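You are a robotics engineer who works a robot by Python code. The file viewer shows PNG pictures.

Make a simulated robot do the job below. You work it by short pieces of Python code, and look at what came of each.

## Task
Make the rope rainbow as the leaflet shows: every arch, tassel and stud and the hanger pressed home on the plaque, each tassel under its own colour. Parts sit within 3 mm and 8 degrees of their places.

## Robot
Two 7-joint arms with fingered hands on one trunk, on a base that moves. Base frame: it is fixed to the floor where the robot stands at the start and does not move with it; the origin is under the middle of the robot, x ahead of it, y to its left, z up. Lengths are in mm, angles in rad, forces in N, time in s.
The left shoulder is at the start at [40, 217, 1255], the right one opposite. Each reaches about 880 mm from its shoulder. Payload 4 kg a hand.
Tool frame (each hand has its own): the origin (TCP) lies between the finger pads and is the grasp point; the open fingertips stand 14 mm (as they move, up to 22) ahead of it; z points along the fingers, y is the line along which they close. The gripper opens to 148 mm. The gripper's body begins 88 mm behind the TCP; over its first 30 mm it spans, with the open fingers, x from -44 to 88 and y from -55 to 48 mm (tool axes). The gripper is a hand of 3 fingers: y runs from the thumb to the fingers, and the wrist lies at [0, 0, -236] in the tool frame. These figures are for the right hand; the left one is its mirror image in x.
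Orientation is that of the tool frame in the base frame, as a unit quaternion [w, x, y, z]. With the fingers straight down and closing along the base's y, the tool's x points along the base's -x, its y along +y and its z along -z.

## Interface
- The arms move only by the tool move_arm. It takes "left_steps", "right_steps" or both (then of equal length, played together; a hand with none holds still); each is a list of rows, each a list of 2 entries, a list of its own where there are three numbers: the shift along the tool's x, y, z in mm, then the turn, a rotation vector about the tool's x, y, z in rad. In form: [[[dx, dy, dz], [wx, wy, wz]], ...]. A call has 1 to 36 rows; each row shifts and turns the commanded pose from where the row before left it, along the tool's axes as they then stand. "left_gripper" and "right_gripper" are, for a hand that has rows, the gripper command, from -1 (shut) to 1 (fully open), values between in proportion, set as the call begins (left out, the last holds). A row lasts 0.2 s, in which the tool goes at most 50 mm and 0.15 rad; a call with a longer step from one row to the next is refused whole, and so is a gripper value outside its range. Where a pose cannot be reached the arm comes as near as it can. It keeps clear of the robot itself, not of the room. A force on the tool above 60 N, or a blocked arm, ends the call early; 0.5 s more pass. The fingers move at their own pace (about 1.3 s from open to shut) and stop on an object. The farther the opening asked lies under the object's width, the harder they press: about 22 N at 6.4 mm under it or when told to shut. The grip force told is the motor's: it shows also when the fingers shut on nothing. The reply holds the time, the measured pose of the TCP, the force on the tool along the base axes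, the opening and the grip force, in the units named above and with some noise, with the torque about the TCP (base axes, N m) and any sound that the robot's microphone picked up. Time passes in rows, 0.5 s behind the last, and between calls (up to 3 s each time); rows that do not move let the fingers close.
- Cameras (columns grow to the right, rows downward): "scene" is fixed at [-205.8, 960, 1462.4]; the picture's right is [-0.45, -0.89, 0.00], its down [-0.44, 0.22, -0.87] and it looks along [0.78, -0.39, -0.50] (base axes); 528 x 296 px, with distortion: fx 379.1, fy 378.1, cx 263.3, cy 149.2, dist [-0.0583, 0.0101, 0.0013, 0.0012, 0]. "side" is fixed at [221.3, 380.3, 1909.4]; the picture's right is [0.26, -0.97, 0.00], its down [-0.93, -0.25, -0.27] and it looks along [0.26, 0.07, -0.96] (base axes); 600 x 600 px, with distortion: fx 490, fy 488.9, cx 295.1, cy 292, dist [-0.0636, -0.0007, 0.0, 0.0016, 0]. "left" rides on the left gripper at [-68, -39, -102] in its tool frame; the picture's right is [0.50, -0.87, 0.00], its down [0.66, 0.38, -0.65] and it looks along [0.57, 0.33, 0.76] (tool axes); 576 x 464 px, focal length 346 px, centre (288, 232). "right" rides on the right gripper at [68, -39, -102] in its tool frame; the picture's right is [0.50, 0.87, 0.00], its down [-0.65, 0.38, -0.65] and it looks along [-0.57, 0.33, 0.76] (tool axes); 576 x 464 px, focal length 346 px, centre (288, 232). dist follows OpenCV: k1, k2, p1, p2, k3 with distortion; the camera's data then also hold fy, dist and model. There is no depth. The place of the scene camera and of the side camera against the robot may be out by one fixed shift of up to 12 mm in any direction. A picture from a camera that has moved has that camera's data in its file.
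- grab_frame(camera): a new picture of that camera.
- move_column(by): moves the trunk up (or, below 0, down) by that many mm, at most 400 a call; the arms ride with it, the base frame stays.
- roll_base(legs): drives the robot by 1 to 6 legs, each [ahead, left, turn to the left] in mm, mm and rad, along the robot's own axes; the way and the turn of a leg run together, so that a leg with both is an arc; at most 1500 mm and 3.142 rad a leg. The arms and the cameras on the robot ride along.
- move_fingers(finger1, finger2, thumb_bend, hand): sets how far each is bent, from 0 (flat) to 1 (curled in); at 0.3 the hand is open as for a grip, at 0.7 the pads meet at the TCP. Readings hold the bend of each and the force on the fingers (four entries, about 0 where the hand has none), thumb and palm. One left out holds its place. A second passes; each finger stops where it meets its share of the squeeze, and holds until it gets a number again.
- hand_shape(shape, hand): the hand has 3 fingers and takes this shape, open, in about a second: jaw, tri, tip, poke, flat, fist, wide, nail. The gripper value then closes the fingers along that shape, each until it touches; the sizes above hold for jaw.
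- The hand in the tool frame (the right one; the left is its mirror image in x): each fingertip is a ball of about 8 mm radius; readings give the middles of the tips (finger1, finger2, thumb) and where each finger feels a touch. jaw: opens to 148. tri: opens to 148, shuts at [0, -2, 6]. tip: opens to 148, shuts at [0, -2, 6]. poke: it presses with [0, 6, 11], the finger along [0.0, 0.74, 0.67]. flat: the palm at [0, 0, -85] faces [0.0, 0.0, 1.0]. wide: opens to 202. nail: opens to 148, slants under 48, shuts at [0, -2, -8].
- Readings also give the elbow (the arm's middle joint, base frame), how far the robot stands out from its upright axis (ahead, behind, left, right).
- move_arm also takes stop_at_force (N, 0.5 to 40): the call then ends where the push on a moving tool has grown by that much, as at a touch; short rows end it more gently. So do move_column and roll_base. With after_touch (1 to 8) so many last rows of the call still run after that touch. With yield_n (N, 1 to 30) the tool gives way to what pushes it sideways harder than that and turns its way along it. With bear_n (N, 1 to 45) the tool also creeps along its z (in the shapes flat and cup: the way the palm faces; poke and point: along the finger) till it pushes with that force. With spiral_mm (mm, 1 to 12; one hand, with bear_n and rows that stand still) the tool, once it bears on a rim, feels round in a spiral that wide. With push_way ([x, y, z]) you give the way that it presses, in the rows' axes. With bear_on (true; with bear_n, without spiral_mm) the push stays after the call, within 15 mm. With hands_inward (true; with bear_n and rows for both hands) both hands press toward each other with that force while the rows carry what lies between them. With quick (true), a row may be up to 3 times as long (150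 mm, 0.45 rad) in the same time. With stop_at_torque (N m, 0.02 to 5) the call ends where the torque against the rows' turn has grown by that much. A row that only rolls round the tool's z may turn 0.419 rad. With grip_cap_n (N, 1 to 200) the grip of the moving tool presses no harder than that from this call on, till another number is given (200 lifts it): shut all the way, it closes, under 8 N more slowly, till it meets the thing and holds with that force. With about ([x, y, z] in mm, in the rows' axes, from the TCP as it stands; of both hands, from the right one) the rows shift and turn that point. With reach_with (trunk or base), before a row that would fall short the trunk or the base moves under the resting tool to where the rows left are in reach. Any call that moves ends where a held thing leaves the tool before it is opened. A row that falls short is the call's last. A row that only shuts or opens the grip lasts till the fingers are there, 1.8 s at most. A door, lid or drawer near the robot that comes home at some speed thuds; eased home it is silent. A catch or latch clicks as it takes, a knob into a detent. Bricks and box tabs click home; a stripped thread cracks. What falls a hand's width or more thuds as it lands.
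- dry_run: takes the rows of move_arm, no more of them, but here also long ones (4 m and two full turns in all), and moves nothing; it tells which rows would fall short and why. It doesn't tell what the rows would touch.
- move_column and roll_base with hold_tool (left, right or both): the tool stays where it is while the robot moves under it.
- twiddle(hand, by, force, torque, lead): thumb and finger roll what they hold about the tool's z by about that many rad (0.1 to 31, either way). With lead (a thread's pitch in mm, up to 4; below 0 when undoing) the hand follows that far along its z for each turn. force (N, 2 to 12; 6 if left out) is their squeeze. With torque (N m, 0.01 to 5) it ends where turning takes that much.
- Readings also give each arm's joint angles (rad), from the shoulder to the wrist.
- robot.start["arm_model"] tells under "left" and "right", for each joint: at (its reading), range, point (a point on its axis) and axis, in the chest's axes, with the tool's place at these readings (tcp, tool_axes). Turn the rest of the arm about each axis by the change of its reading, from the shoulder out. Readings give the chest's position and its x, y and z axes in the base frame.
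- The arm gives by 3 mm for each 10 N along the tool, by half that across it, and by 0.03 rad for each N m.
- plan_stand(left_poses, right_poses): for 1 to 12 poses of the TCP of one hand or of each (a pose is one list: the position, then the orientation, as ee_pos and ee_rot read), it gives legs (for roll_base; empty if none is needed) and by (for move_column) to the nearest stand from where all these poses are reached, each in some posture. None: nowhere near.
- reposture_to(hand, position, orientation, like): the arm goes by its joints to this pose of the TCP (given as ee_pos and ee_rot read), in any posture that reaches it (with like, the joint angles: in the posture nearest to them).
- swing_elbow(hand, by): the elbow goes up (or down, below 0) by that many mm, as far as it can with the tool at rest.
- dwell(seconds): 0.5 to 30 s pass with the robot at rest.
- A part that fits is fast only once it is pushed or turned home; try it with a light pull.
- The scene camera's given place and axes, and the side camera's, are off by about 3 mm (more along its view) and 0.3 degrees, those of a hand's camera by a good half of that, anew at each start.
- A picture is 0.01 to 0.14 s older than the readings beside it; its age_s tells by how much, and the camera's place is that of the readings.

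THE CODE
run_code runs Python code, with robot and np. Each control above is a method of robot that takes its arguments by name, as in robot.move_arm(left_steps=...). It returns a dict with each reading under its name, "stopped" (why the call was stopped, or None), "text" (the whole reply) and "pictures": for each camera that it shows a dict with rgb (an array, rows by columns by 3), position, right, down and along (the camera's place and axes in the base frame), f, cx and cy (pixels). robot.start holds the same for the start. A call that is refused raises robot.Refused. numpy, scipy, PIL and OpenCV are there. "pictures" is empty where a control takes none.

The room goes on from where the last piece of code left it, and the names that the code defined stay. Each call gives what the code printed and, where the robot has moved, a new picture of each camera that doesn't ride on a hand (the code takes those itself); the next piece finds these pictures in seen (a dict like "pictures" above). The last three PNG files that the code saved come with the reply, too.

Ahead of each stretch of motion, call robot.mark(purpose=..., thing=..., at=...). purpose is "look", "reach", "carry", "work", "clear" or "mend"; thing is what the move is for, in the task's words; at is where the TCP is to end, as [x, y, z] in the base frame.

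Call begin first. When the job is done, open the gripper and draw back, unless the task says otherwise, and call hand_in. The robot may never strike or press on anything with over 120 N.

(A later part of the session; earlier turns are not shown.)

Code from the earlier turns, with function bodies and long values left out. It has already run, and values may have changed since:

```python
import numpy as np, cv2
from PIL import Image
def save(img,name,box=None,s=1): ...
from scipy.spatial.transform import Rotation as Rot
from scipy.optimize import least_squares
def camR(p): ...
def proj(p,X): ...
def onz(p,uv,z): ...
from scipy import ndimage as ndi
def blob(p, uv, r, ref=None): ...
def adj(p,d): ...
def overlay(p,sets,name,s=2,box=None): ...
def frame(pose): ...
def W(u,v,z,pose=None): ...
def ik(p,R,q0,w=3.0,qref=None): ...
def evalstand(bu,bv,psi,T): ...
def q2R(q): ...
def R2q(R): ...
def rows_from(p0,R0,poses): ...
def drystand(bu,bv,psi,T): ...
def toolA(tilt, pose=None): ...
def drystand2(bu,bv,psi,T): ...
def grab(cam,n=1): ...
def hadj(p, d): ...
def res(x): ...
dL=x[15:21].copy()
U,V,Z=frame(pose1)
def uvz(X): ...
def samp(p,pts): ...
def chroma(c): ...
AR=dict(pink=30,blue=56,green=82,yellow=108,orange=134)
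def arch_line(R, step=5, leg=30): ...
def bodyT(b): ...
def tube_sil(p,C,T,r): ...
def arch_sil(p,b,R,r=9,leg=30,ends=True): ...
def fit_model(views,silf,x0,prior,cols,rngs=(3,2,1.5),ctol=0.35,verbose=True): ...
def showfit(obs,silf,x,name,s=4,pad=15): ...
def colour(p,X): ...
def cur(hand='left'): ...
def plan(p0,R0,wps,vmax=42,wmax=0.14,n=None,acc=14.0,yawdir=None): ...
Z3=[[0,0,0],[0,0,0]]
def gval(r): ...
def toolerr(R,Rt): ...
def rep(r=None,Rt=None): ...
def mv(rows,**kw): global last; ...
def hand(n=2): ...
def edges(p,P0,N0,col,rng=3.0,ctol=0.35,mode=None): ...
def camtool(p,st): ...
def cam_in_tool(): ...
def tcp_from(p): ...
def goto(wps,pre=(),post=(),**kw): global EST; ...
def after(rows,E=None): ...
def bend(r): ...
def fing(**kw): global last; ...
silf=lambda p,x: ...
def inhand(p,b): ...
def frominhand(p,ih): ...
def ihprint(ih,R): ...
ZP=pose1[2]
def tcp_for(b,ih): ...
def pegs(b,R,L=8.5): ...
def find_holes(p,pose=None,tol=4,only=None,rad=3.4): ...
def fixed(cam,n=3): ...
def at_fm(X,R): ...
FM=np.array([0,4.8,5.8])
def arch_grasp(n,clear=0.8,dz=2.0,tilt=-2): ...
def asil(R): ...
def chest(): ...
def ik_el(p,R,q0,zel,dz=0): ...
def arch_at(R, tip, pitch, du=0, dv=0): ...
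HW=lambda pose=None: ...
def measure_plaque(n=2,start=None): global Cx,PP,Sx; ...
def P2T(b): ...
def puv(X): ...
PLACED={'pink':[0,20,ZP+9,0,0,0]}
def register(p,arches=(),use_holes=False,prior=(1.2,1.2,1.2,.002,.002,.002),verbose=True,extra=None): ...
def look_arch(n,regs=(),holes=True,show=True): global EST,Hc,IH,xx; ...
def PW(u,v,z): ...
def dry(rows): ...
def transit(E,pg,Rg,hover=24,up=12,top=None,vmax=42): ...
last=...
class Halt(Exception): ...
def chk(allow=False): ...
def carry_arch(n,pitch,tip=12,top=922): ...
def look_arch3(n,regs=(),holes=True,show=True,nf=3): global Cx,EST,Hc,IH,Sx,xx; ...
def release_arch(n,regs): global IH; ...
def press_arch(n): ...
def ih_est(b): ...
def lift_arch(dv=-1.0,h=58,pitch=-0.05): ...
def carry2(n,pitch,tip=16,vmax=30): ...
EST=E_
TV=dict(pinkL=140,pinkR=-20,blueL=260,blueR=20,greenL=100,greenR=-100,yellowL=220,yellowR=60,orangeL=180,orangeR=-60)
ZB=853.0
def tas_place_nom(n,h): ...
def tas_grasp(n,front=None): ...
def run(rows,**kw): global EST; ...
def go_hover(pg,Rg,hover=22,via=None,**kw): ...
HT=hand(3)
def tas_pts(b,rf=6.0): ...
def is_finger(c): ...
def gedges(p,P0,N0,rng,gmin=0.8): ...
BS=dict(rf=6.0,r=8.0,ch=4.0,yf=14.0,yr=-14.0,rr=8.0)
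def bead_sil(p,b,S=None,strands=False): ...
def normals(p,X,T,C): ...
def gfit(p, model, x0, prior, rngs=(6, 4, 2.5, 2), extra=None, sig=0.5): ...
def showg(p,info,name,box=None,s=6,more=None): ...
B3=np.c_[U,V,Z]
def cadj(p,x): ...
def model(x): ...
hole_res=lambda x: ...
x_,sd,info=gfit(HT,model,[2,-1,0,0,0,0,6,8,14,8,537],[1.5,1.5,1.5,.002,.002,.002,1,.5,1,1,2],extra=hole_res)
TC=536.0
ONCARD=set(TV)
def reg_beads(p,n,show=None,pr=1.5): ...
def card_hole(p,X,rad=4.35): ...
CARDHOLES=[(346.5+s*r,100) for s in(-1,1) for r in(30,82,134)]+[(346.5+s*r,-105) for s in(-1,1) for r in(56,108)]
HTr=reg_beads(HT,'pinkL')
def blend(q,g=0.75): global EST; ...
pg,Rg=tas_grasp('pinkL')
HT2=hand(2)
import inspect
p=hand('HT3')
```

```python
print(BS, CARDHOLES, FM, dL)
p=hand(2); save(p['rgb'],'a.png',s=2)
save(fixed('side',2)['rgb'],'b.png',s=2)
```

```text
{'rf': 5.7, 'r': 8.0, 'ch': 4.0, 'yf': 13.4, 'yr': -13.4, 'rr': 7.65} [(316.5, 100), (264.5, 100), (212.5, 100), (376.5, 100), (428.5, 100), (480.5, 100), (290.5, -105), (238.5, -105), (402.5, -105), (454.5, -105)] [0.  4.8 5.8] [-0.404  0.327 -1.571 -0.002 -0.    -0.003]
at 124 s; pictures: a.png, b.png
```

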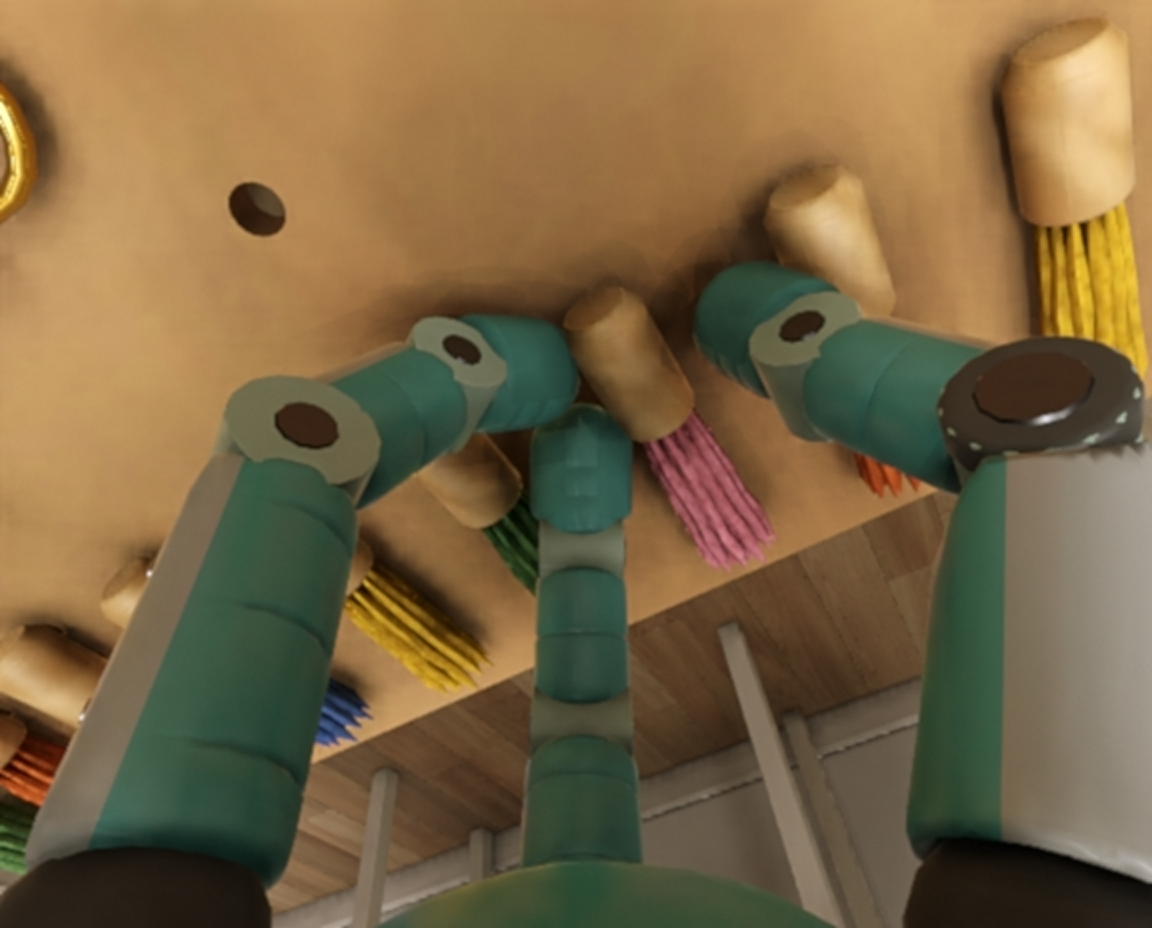

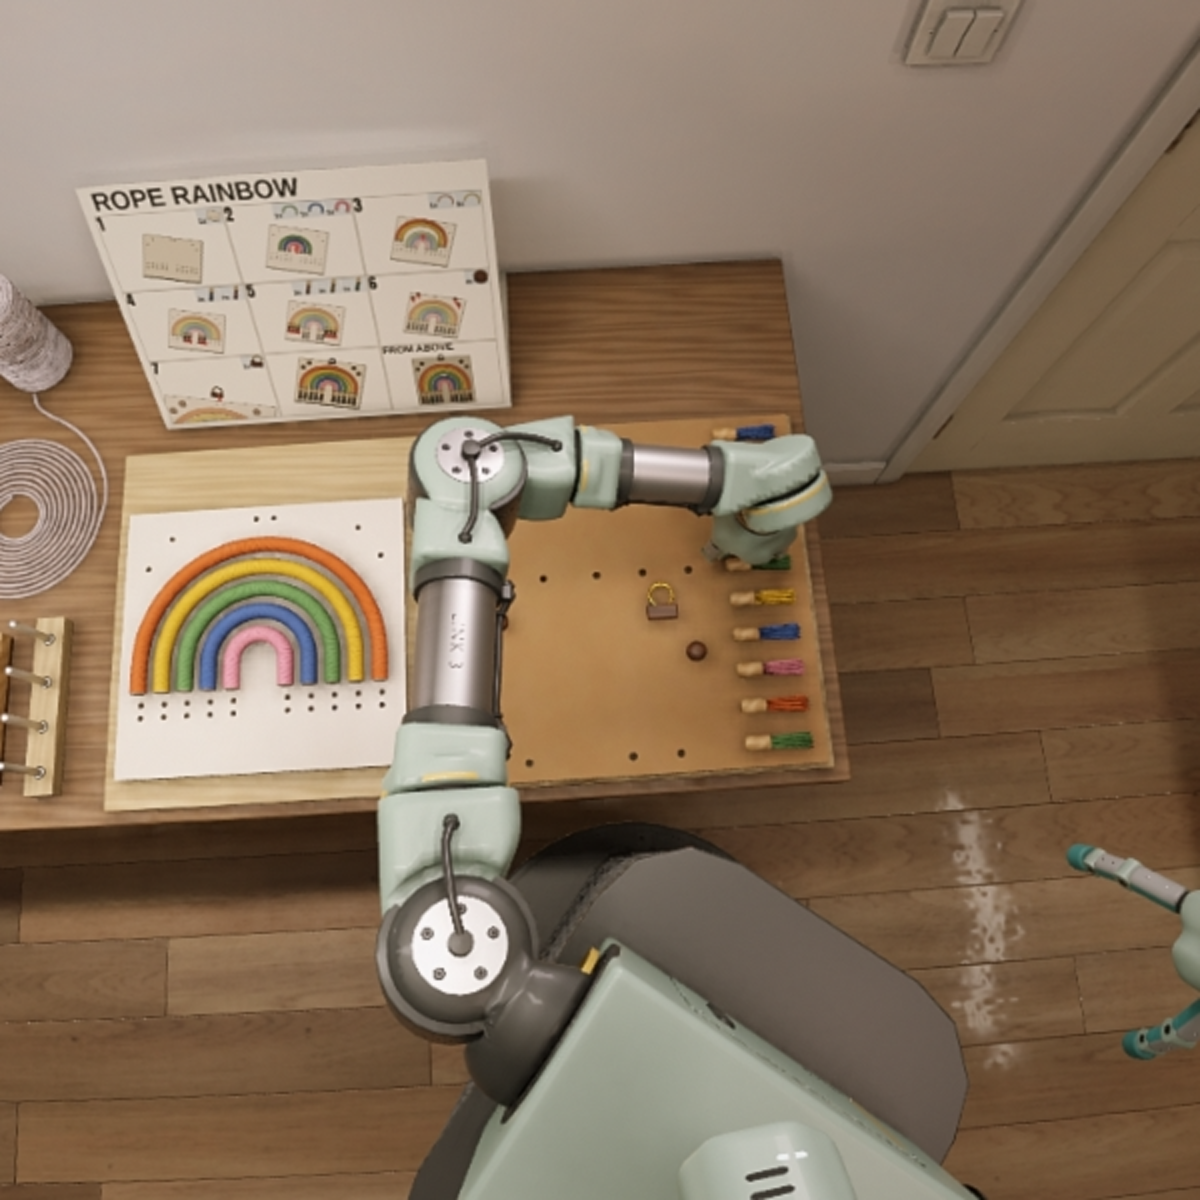

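```python
robot.mark(purpose='reach',thing='pink tassel',at=[float(a) for a in pg])
run([Z3]*3,left_gripper=-1,grip_cap_n=13); rep(Rt=Rg)
p=hand(3); HT3=p
ONCARD.discard('pinkL')
q=reg_beads(p,'pinkL',show='a.png')
def model(x):
    return (q,)+tuple(bead_sil(q,x))
x,sd,info=gfit(q,model,[TC,140,ZB,0,0,np.pi/2],[1,1,1,.001,.05,.08]); print(x.round(3),sd.round(3),info['n'],info['med'])
showg(p,info,'b.png')
```

```text
t 124.7 stop None uvz [538.25 128.62 857.7 ] F [0.2 0.5 0.5] M [-0.02 -0.05  0.  ] gap 16.0 grip 13.0 rot [-0.001  0.    -0.001]
    left_mean force: [-0.06, -0.45, 1.74]
    left_bend: [0.71, 0.71, 0.6]
    left_finger forces: [0.0, 0.0, 0.1, 0.0, 10.5, 0.0]
    left_fingertips: [[-6.0, 2.1, 5.6], [4.7, 2.3, 5.6], [0.2, -25.1, 5.5]]
    left_touch: [-, -, [0.6, -19.0, 5.5]]
    left_joint angles: [1.286, 0.696, -1.607, 1.651, -2.414, 1.651, 1.159]
    left joints allow a turn about the tool's z of: [4.538, -2.094]
beads [220, 180, -20, 20] holes 1 n 95 med 0.38 d [ 0.545 -0.103 -0.313  0.    -0.    -0.   ] sd [0.2  0.15 0.14] tcp [537.95 127.92 859.5 ] est [537.5  127.22 859.77]
[535.866 140.467 852.904   0.      0.003   1.574] [0.49  0.122 0.711 0.001 0.022 0.009] 18 0.14
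at 125 s; pictures: scene, side, a.png, b.png
```

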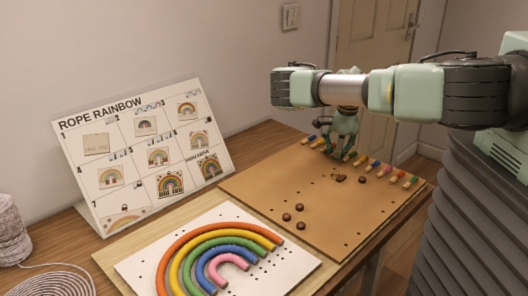

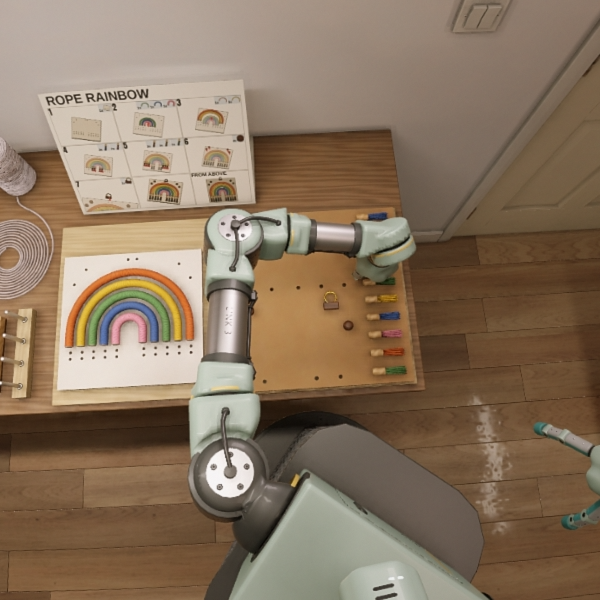

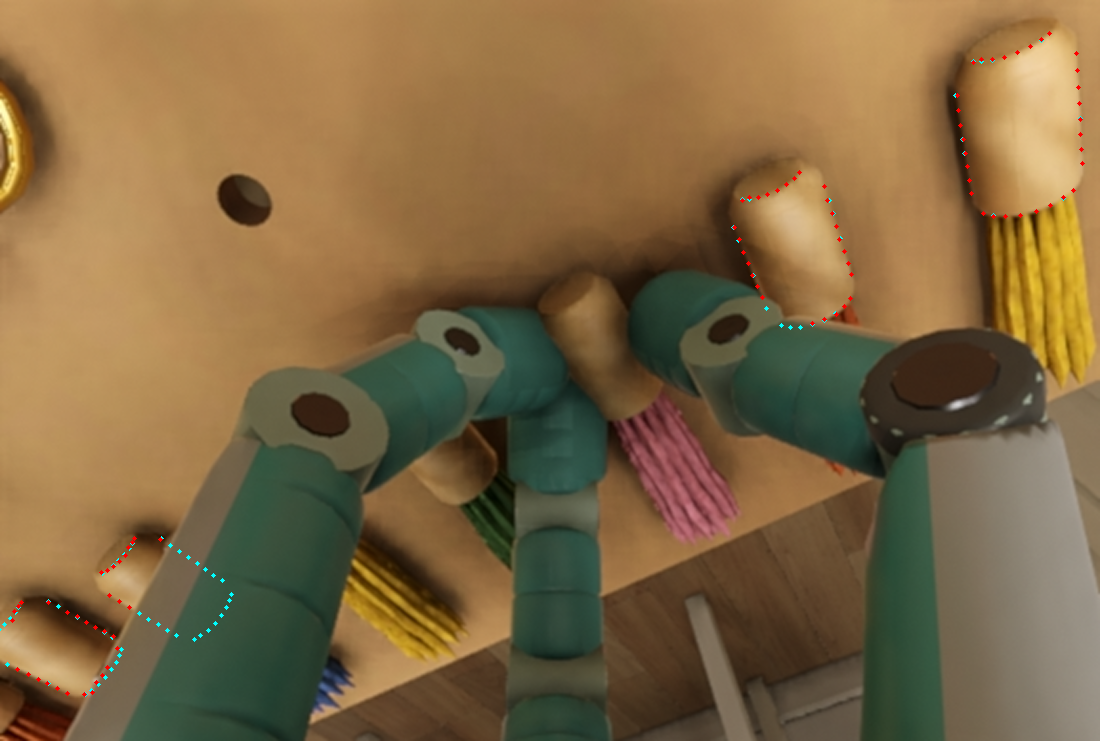

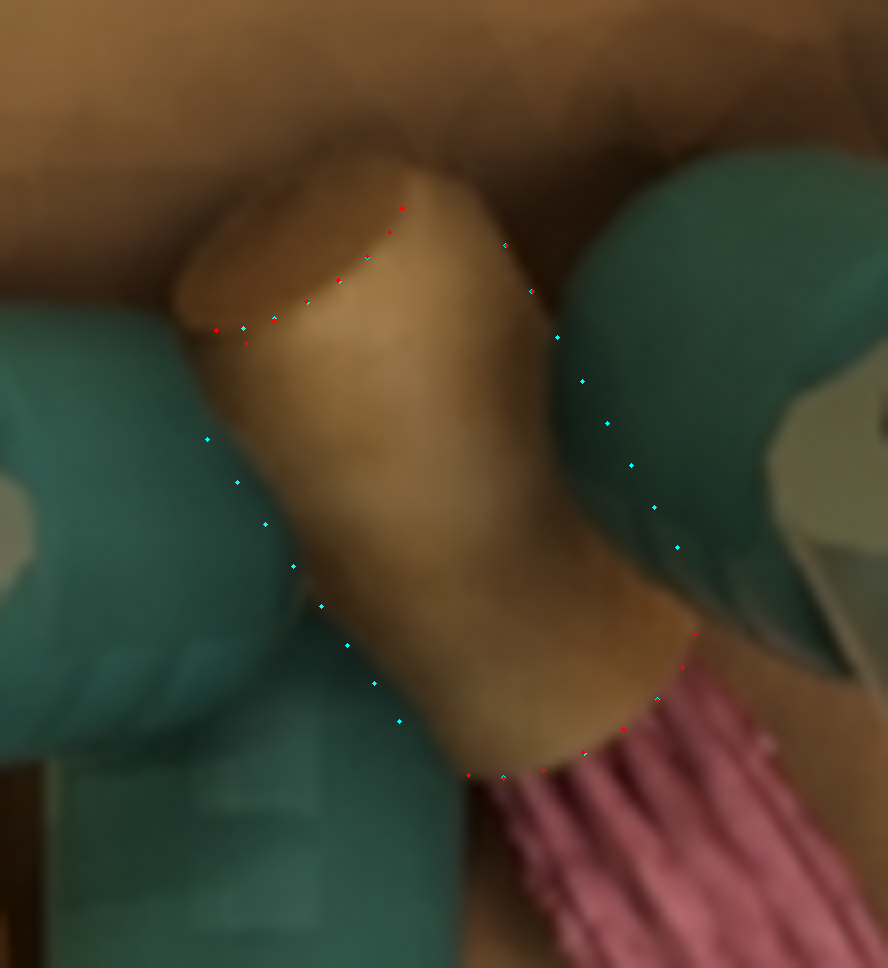

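```python
blend(q); b0=x.copy(); b0[2]=ZB; IH=inhand(q,b0); IH0=IH; print(IH[0].round(2))
pp,Rp=tas_place_nom('pinkL',16)
robot.mark(purpose='carry',thing='pink tassel',at=[float(a) for a in tas_place_nom('pinkL',0)[0]])
goto([(EST[0]+[0,0,32],Rg)],n=5,stop_at_force=12); rep(Rt=Rg)
p=hand(3); HT4=p
save(p['rgb'],'a.png',s=2)
overlay(p,[(tas_pts(frominhand(p,IH)),(0,255,255))],'b.png',s=5,box=(220,90,440,330))
```

```text
[ -2.09 -11.8    7.76]
t 126.6 stop None uvz [538.06 129.   891.6 ] F [ 0.9  0.2 -1. ] M [ 0.02 -0.01  0.03] gap 16.2 grip 13.3 rot [-0.001  0.    -0.001]
    left_bend: [0.71, 0.71, 0.6]
    left_finger forces: [0.0, 0.0, 0.1, 0.1, 10.4, 0.0]
    left_fingertips: [[-6.0, 2.1, 5.6], [4.7, 2.3, 5.6], [0.2, -25.1, 5.5]]
    left_touch: [-, -, [0.1, -18.1, 6.9]]
    left_joint angles: [1.347, 0.714, -1.602, 1.693, -2.389, 1.709, 1.143]
    left joints allow a turn about the tool's z of: [4.363, -2.094]
at 127 s; pictures: scene, side, a.png, b.png
```

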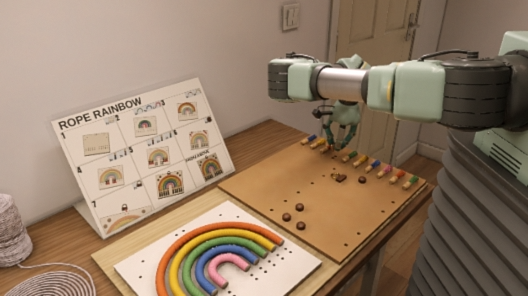

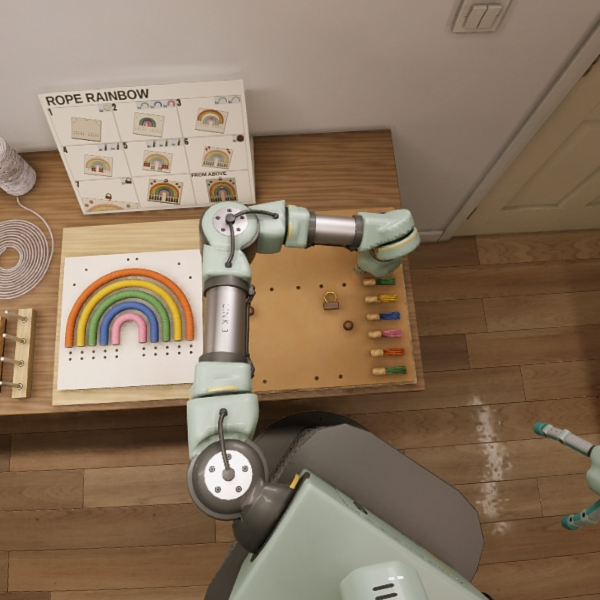

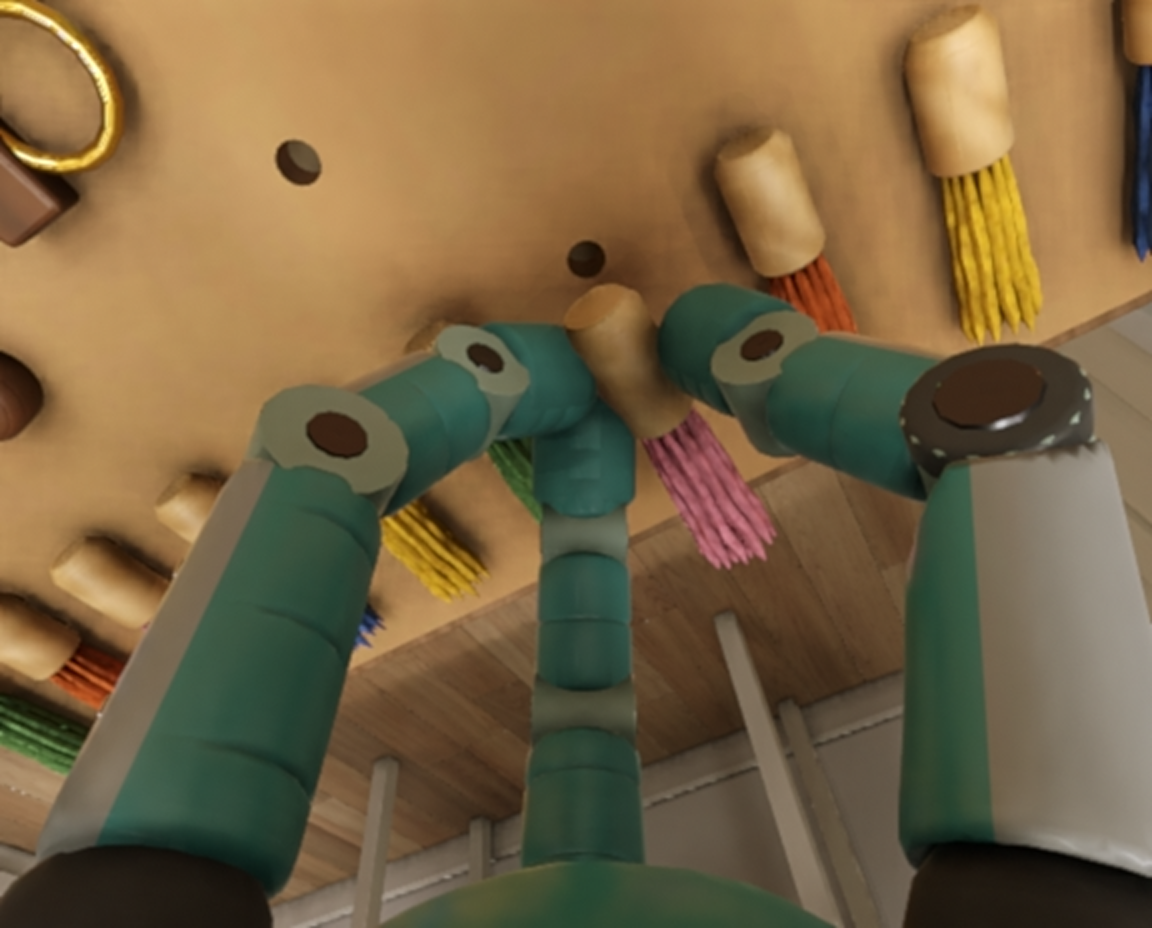

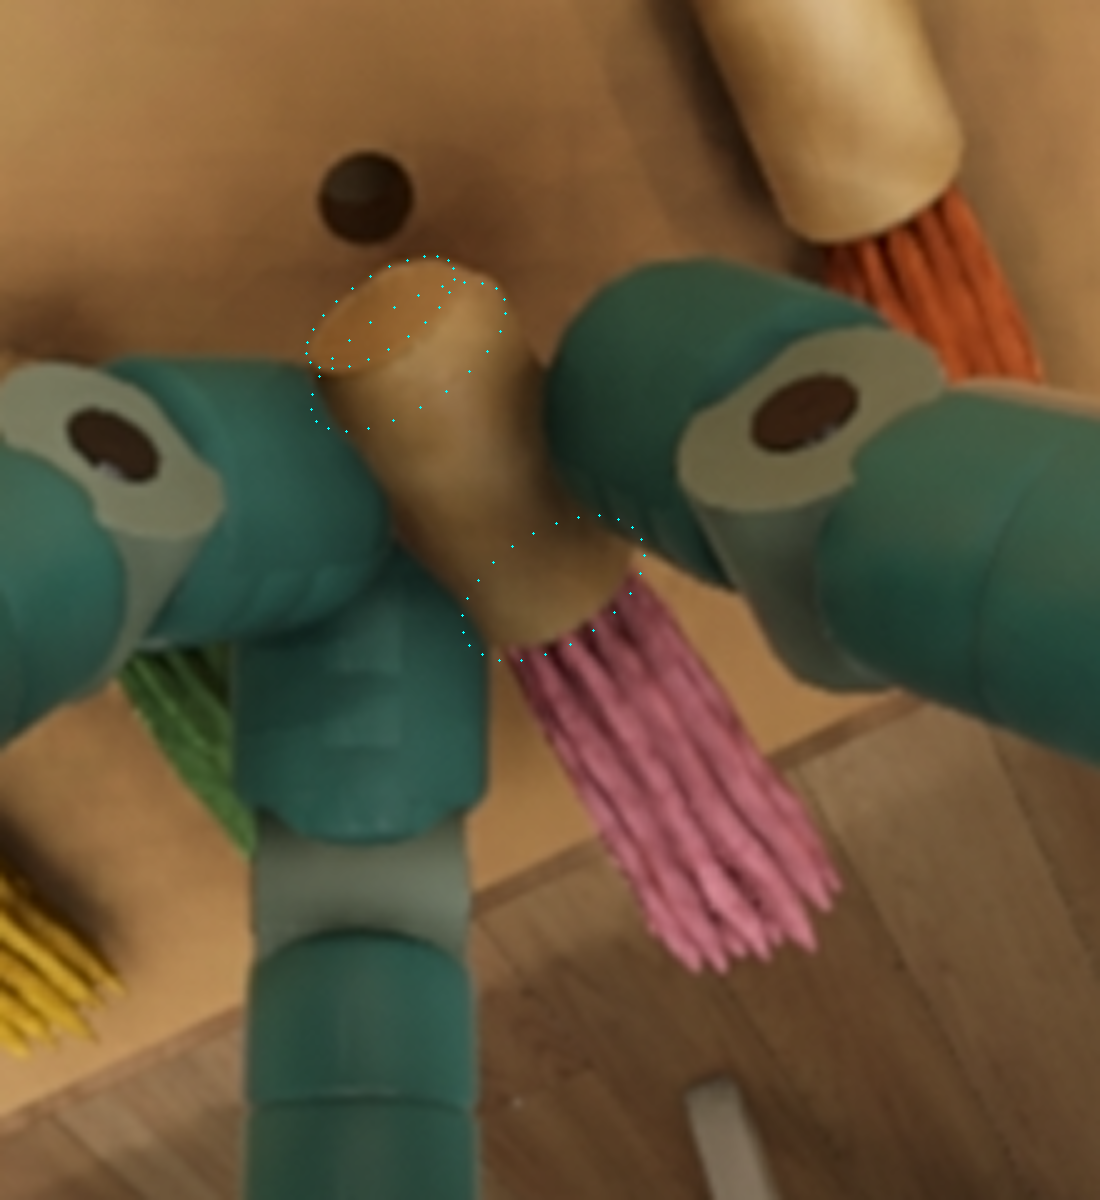

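```python
q=reg_beads(p,'pinkL'); blend(q)
for z in (845,):
    b=card_hole(q,W(528.5,140,z)); print(b, None if b is None else uvz(onz(q,b,z)))
bb=blob(q,(293,129),16); print(bb, uvz(onz(q,bb[:2],845)))
# in-hand tracking by image alignment: compare the tassel in HT3 / HT4
def pinkmask(p):
    a=p['rgb'].astype(float); return a
def ih_fit(p,ih,prior=(.6,.6,.6,.03,.03,.03),show=None):
    # fit bead in the tool frame (independent of registration)
    b=frominhand(p,ih)
    t0,R0=bodyT(b)
    def mk(x):
        Rm=R0@Rot.from_rotvec(x[3:]).as_matrix(); t=t0+R0@x[:3]
        return np.r_[uvz(t),Rot.from_matrix(B3.T@Rm).as_rotvec()]
    x,sd,info=gfit(p,lambda x:(p,)+tuple(bead_sil(p,mk(x))),np.zeros(6),prior,rngs=(3,2,2))
    if show: showg(p,info,show)
    print('ih d',x.round(3),'sd',sd.round(3),info['n'],info['med'])
    return inhand(p,mk(x))
ih_fit(HT4,IH,show='a.png')
a=HT3['rgb'][190:300,305:400].astype(np.float32).mean(2); b=HT4['rgb'][190:300,305:400].astype(np.float32).mean(2)
def shift(pa,pb,box,m=4):
    A=pa['rgb'][box[1]:box[3],box[0]:box[2]].astype(np.float32); Bm=pb['rgb'][box[1]-m:box[3]+m,box[0]-m:box[2]+m].astype(np.float32)
    A=cv2.resize(A,None,fx=6,fy=6,interpolation=cv2.INTER_CUBIC); Bm=cv2.resize(Bm,None,fx=6,fy=6,interpolation=cv2.INTER_CUBIC)
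    r=cv2.matchTemplate(Bm,A,cv2.TM_CCOEFF_NORMED); _,mx,_,loc=cv2.minMaxLoc(r); return (np.array(loc)/6-m).round(2),round(mx,3)
print(shift(HT3,HT4,(350,250,378,278)),shift(HT3,HT4,(322,200,348,226)))
```

```text
beads [220, 180, -20, 20] holes 1 n 110 med 0.47 d [ 0.099  0.305  1.705 -0.    -0.001  0.001] sd [0.27 0.2  0.16] tcp [537.52 128.65 891.65] est [537.84 127.75 891.56]
[292.701 129.38 ] [[529.541 139.993 845.   ]]
[295.792 131.752  22.692] [[531.283 140.652 845.   ]]
ih d [-0.042 -0.017 -0.259  0.029  0.    -0.012] sd [0.125 0.326 0.473 0.012 0.03  0.009] 18 0.42
(array([ 0.67, -1.  ]), 0.898) (array([ 0.33, -0.67]), 0.862)
at 127 s; pictures: a.png
```

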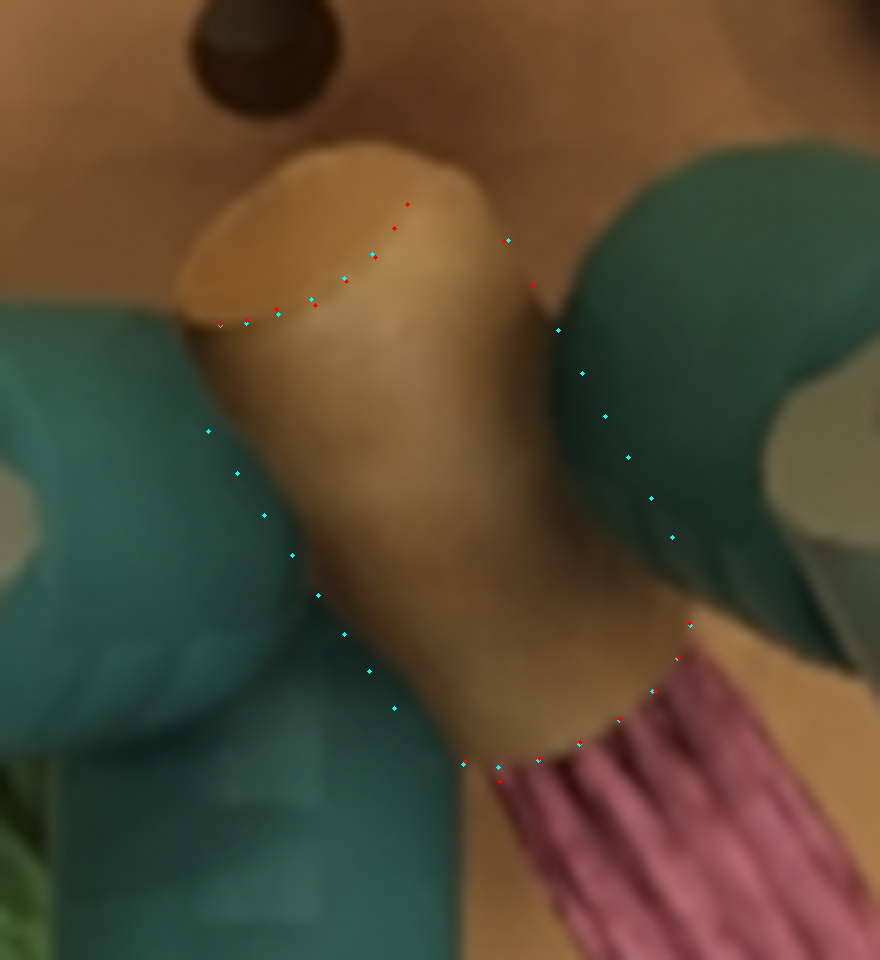

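```python
TVP=-28.5
def tas_target(n,h):
    u=AR[n[:-1]]*(-1 if n[-1]=='L' else 1)
    return P2T(np.array([u,TVP,ZP+8+h,0,0,0.]))
def carry(pe,Re,via=None,top=908,up=0,drop=22,**kw):
    p0,R0=EST; u0=uvz(p0); ug=uvz(pe); top=max(top,u0[2]+up,ug[2]+drop)
    pts=[u0[:2]]+([np.array(via,float)] if via is not None else [])+[ug[:2]]
    d0=pts[1]-pts[0]; L0=np.linalg.norm(d0); d1=pts[-1]-pts[-2]; L1=np.linalg.norm(d1)
    xy=[pts[0]+d0/L0*min(30,L0/4)]+pts[1:-1]+[pts[-1]-d1/L1*min(35,L1/4)]
    s=np.cumsum([np.linalg.norm(b-a) for a,b in zip([pts[0]]+xy,xy+[pts[-1]])]); rv=Rot.from_matrix(R0.T@Re).as_rotvec()
    wps=([(p0+[0,0,up],R0)] if up else [])+[(W(*a,top),R0@Rot.from_rotvec(rv*min(1,si/s[-2])).as_matrix()) for a,si in zip(xy,s)]+[(pe+[0,0,drop*0.7],Re),(pe,Re)]
    rows=plan(p0,R0,wps,vmax=44); E=after(rows)
    t=dry(rows+plan(E[0],E[1],[(pe-[0,0,14],Re)],vmax=10))
    if not t.startswith('every'): raise Halt(t)
    print('rows',len(rows)); run(rows,**kw); chk(); rep(Rt=Re)
measure_plaque()
pe,Re=tcp_for(tas_target('pinkL',15),IH); print(uvz(pe))
carry(pe,Re,via=(270,70))
p=hand(3); HT5=p
q=register(p,arches=tuple(PLACED),use_holes=True)
print(frominhand(q,IH).round(3),tas_target('pinkL',15).round(3))
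print(shift(HT4,p,(350,250,378,278)),shift(HT4,p,(322,200,348,226)))
overlay(q,[(HW(),(0,255,0)),(tas_pts(frominhand(q,IH)),(0,255,255))],'a.png',s=2)
```

```text
plaque n [26, 14] rms 0.08 uv [-0.36   3.869] yaw -0.0003
[-42.931 -26.653 877.657]
rows 15
t 130.5 stop None uvz [-45.01 -27.51 874.7 ] F [-0.5 -0.5  1.1] M [0.   0.   0.03] gap 14.7 grip 5.0 rot [0.005 0.001 0.007]
    left_bend: [0.71, 0.71, 0.61]
    left_finger forces: [0.0, 0.0, 0.1, 0.1, 3.1, 0.0]
    left_fingertips: [[-6.0, 2.1, 5.6], [5.8, 1.8, 5.8], [0.3, -24.2, 5.9]]
    left_touch: [-, -, [0.2, -19.3, 8.1]]
    left_joint angles: [1.237, 2.227, -2.014, 1.922, -1.724, 0.937, -1.595]
    left joints allow a turn about the tool's z of: [1.396, -5.236]
reg n [31, 23, 27, 13] 3 med 0.45 d [-0.46 -0.09  1.05] [-0.002 -0.003 -0.002] sd [0.22 0.14 0.09] tcp [-44.9  -28.11 875.37] est [-42.93 -26.65 877.66]
[-32.335 -25.974 868.934   0.004  -0.003   0.005] [-30.369 -24.621 871.178   0.      0.     -0.   ]
(array([ 2.83, -4.  ]), 0.41) (array([ 2.5, -4. ]), 0.505)
at 131 s; pictures: scene, side, a.png
```

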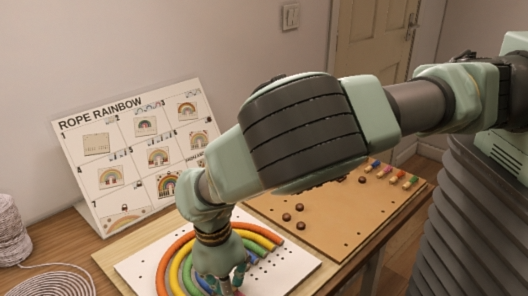

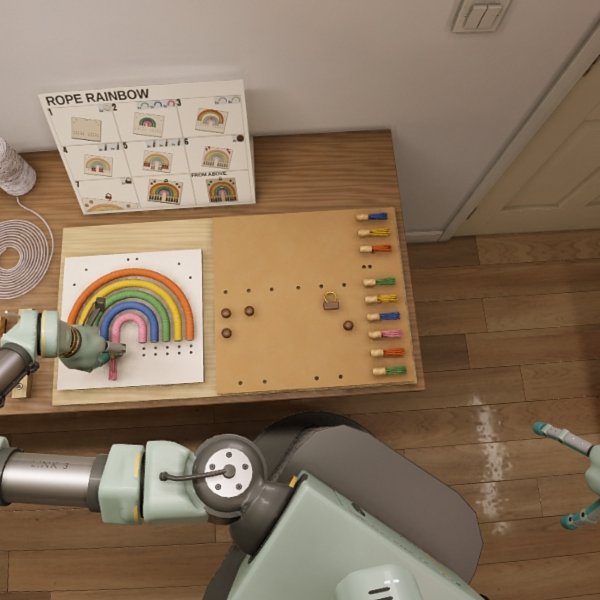

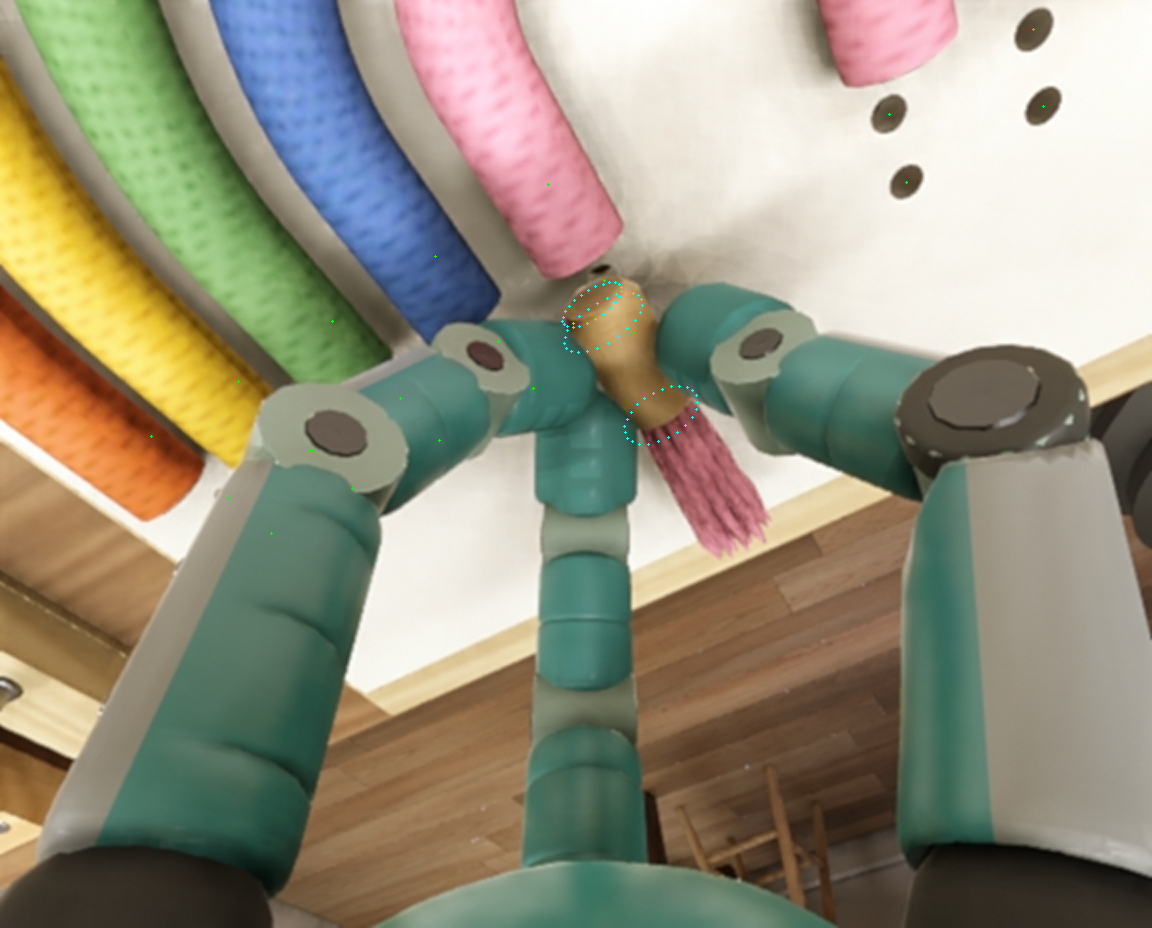

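```python
p2=hand(3); print(shift(p,p2,(350,250,378,278)),shift(p,p2,(322,200,348,226)))
save(p2['rgb'],'a.png',box=(240,110,420,300),s=6)
S=fixed('side',4); C_=fixed('scene',4)
b=frominhand(q,IH)
c=proj(S,W(*b[:3]))[0].astype(int); save(S['rgb'],'b.png',box=(c[0]-35,c[1]-30,c[0]+35,c[1]+40),s=14)
c=proj(C_,W(*b[:3]))[0].astype(int); print(c); save(C_['rgb'],'c.png',box=(c[0]-35,c[1]-40,c[0]+35,296),s=14)
```

```text
(array([0., 0.]), 0.999) (array([0., 0.]), 0.999)
[230 287]
at 131 s; pictures: a.png, b.png, c.png
```

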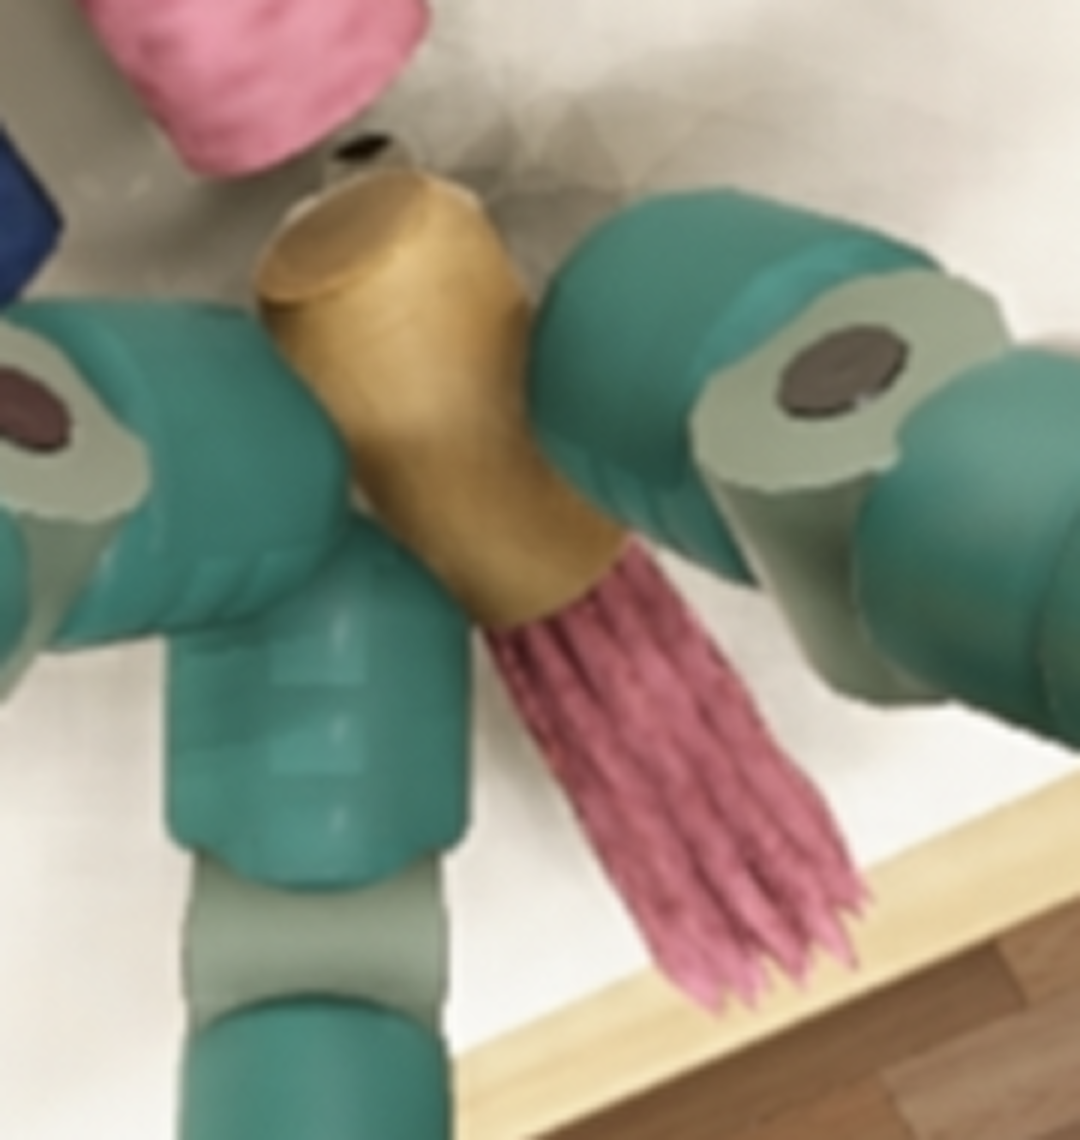

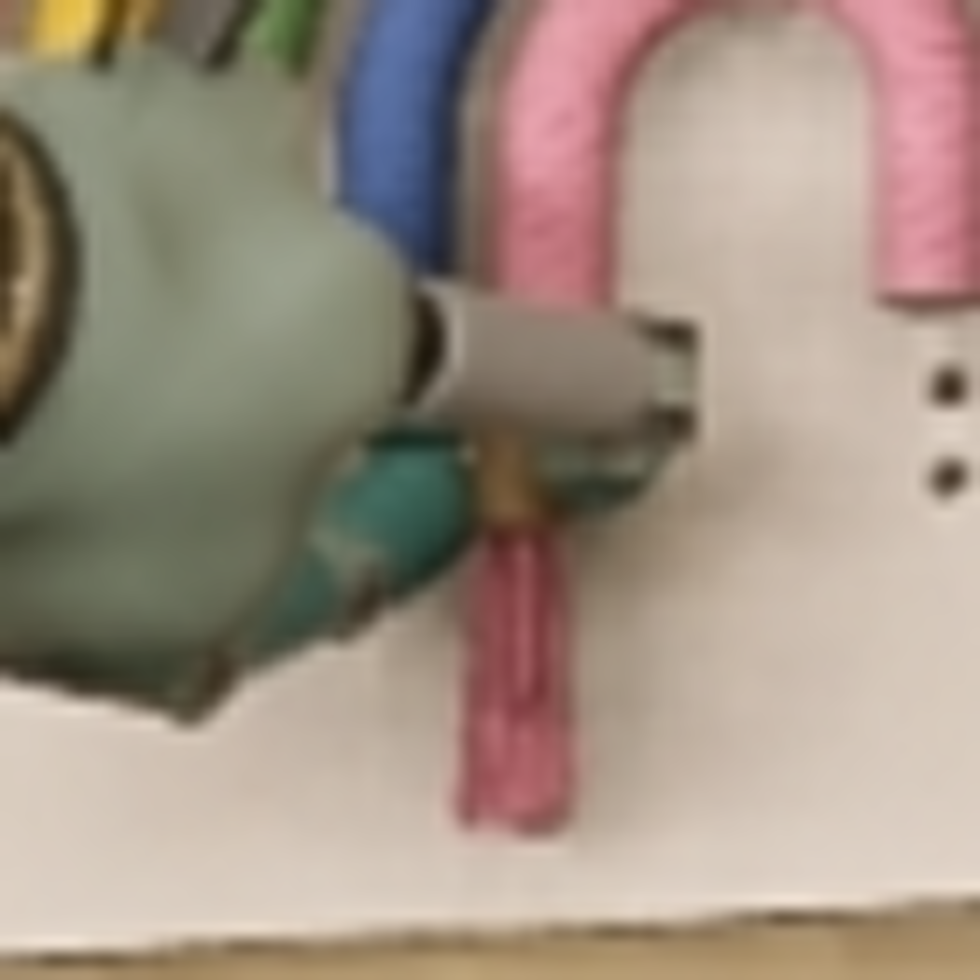

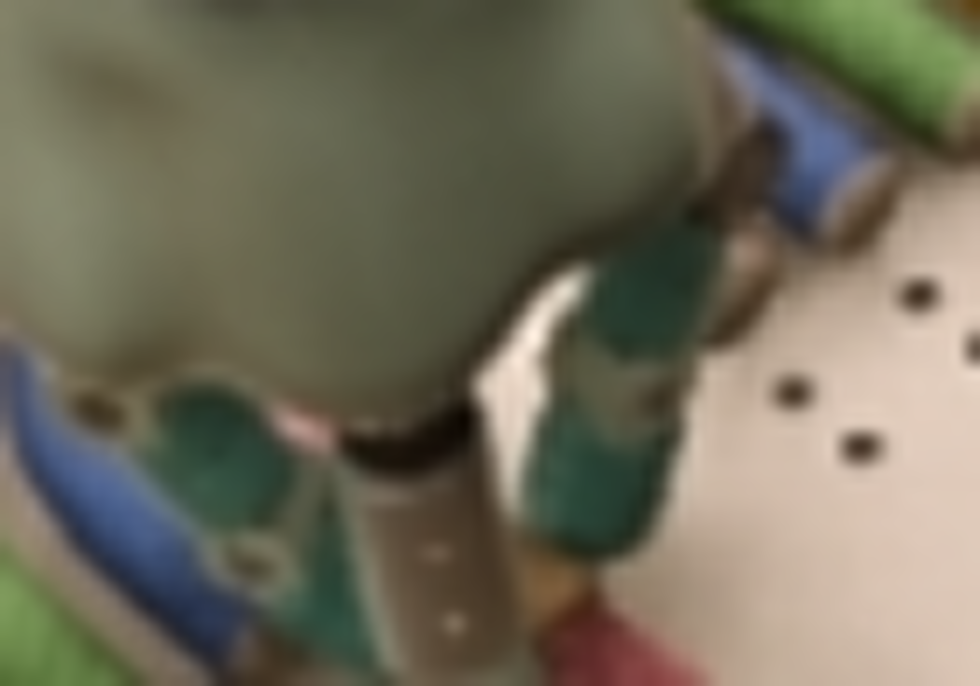

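```python
def ih_fit(p,ih,prior=(.6,.6,.6,.03,.03,.03),show=None,rngs=(3,2,2),x0=None):
    b=frominhand(p,ih); t0,R0=bodyT(b)
    def mk(x):
        Rm=R0@Rot.from_rotvec(x[3:]).as_matrix(); t=t0+R0@x[:3]
        return np.r_[uvz(t),Rot.from_matrix(B3.T@Rm).as_rotvec()]
    x,sd,info=gfit(p,lambda x:(p,)+tuple(bead_sil(p,mk(x))),np.zeros(6) if x0 is None else x0,prior,rngs=rngs)
    if show: showg(p,info,show)
    print('ih d',x.round(3),'sd',sd.round(3),info['n'],info['med'])
    return inhand(p,mk(x))
q2=register(p2,arches=tuple(PLACED),use_holes=True)
ih=ih_fit(q2,IH,prior=(1,1,3,.1,.01,.05),show='a.png',rngs=(5,3,2,2),x0=np.array([0,0,-3,0,0,0.]))
print(ih[0].round(2),frominhand(q2,ih).round(3))
# side by side of the strands before / after
A=cv2.resize(HT4['rgb'][130:300,270:400],None,fx=6,fy=6,interpolation=cv2.INTER_CUBIC); Bm=cv2.resize(p2['rgb'][130:300,270:400],None,fx=6,fy=6,interpolation=cv2.INTER_CUBIC)
Image.fromarray(np.hstack([A,Bm])).save('b.png')
```

```text
reg n [31, 23, 27, 13] 3 med 0.45 d [-0.45 -0.09  1.06] [-0.002 -0.003 -0.002] sd [0.22 0.14 0.09] tcp [-44.9  -28.11 875.38] est [-42.93 -26.65 877.66]
ih d [ 0.161 -0.584 -4.064  0.023  0.    -0.026] sd [0.19  0.792 1.177 0.021 0.01  0.012] 18 0.59
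[ -1.51 -11.54  11.82] [-32.16  -26.539 864.872   0.027  -0.002  -0.021]
at 131 s; pictures: a.png, b.png
```

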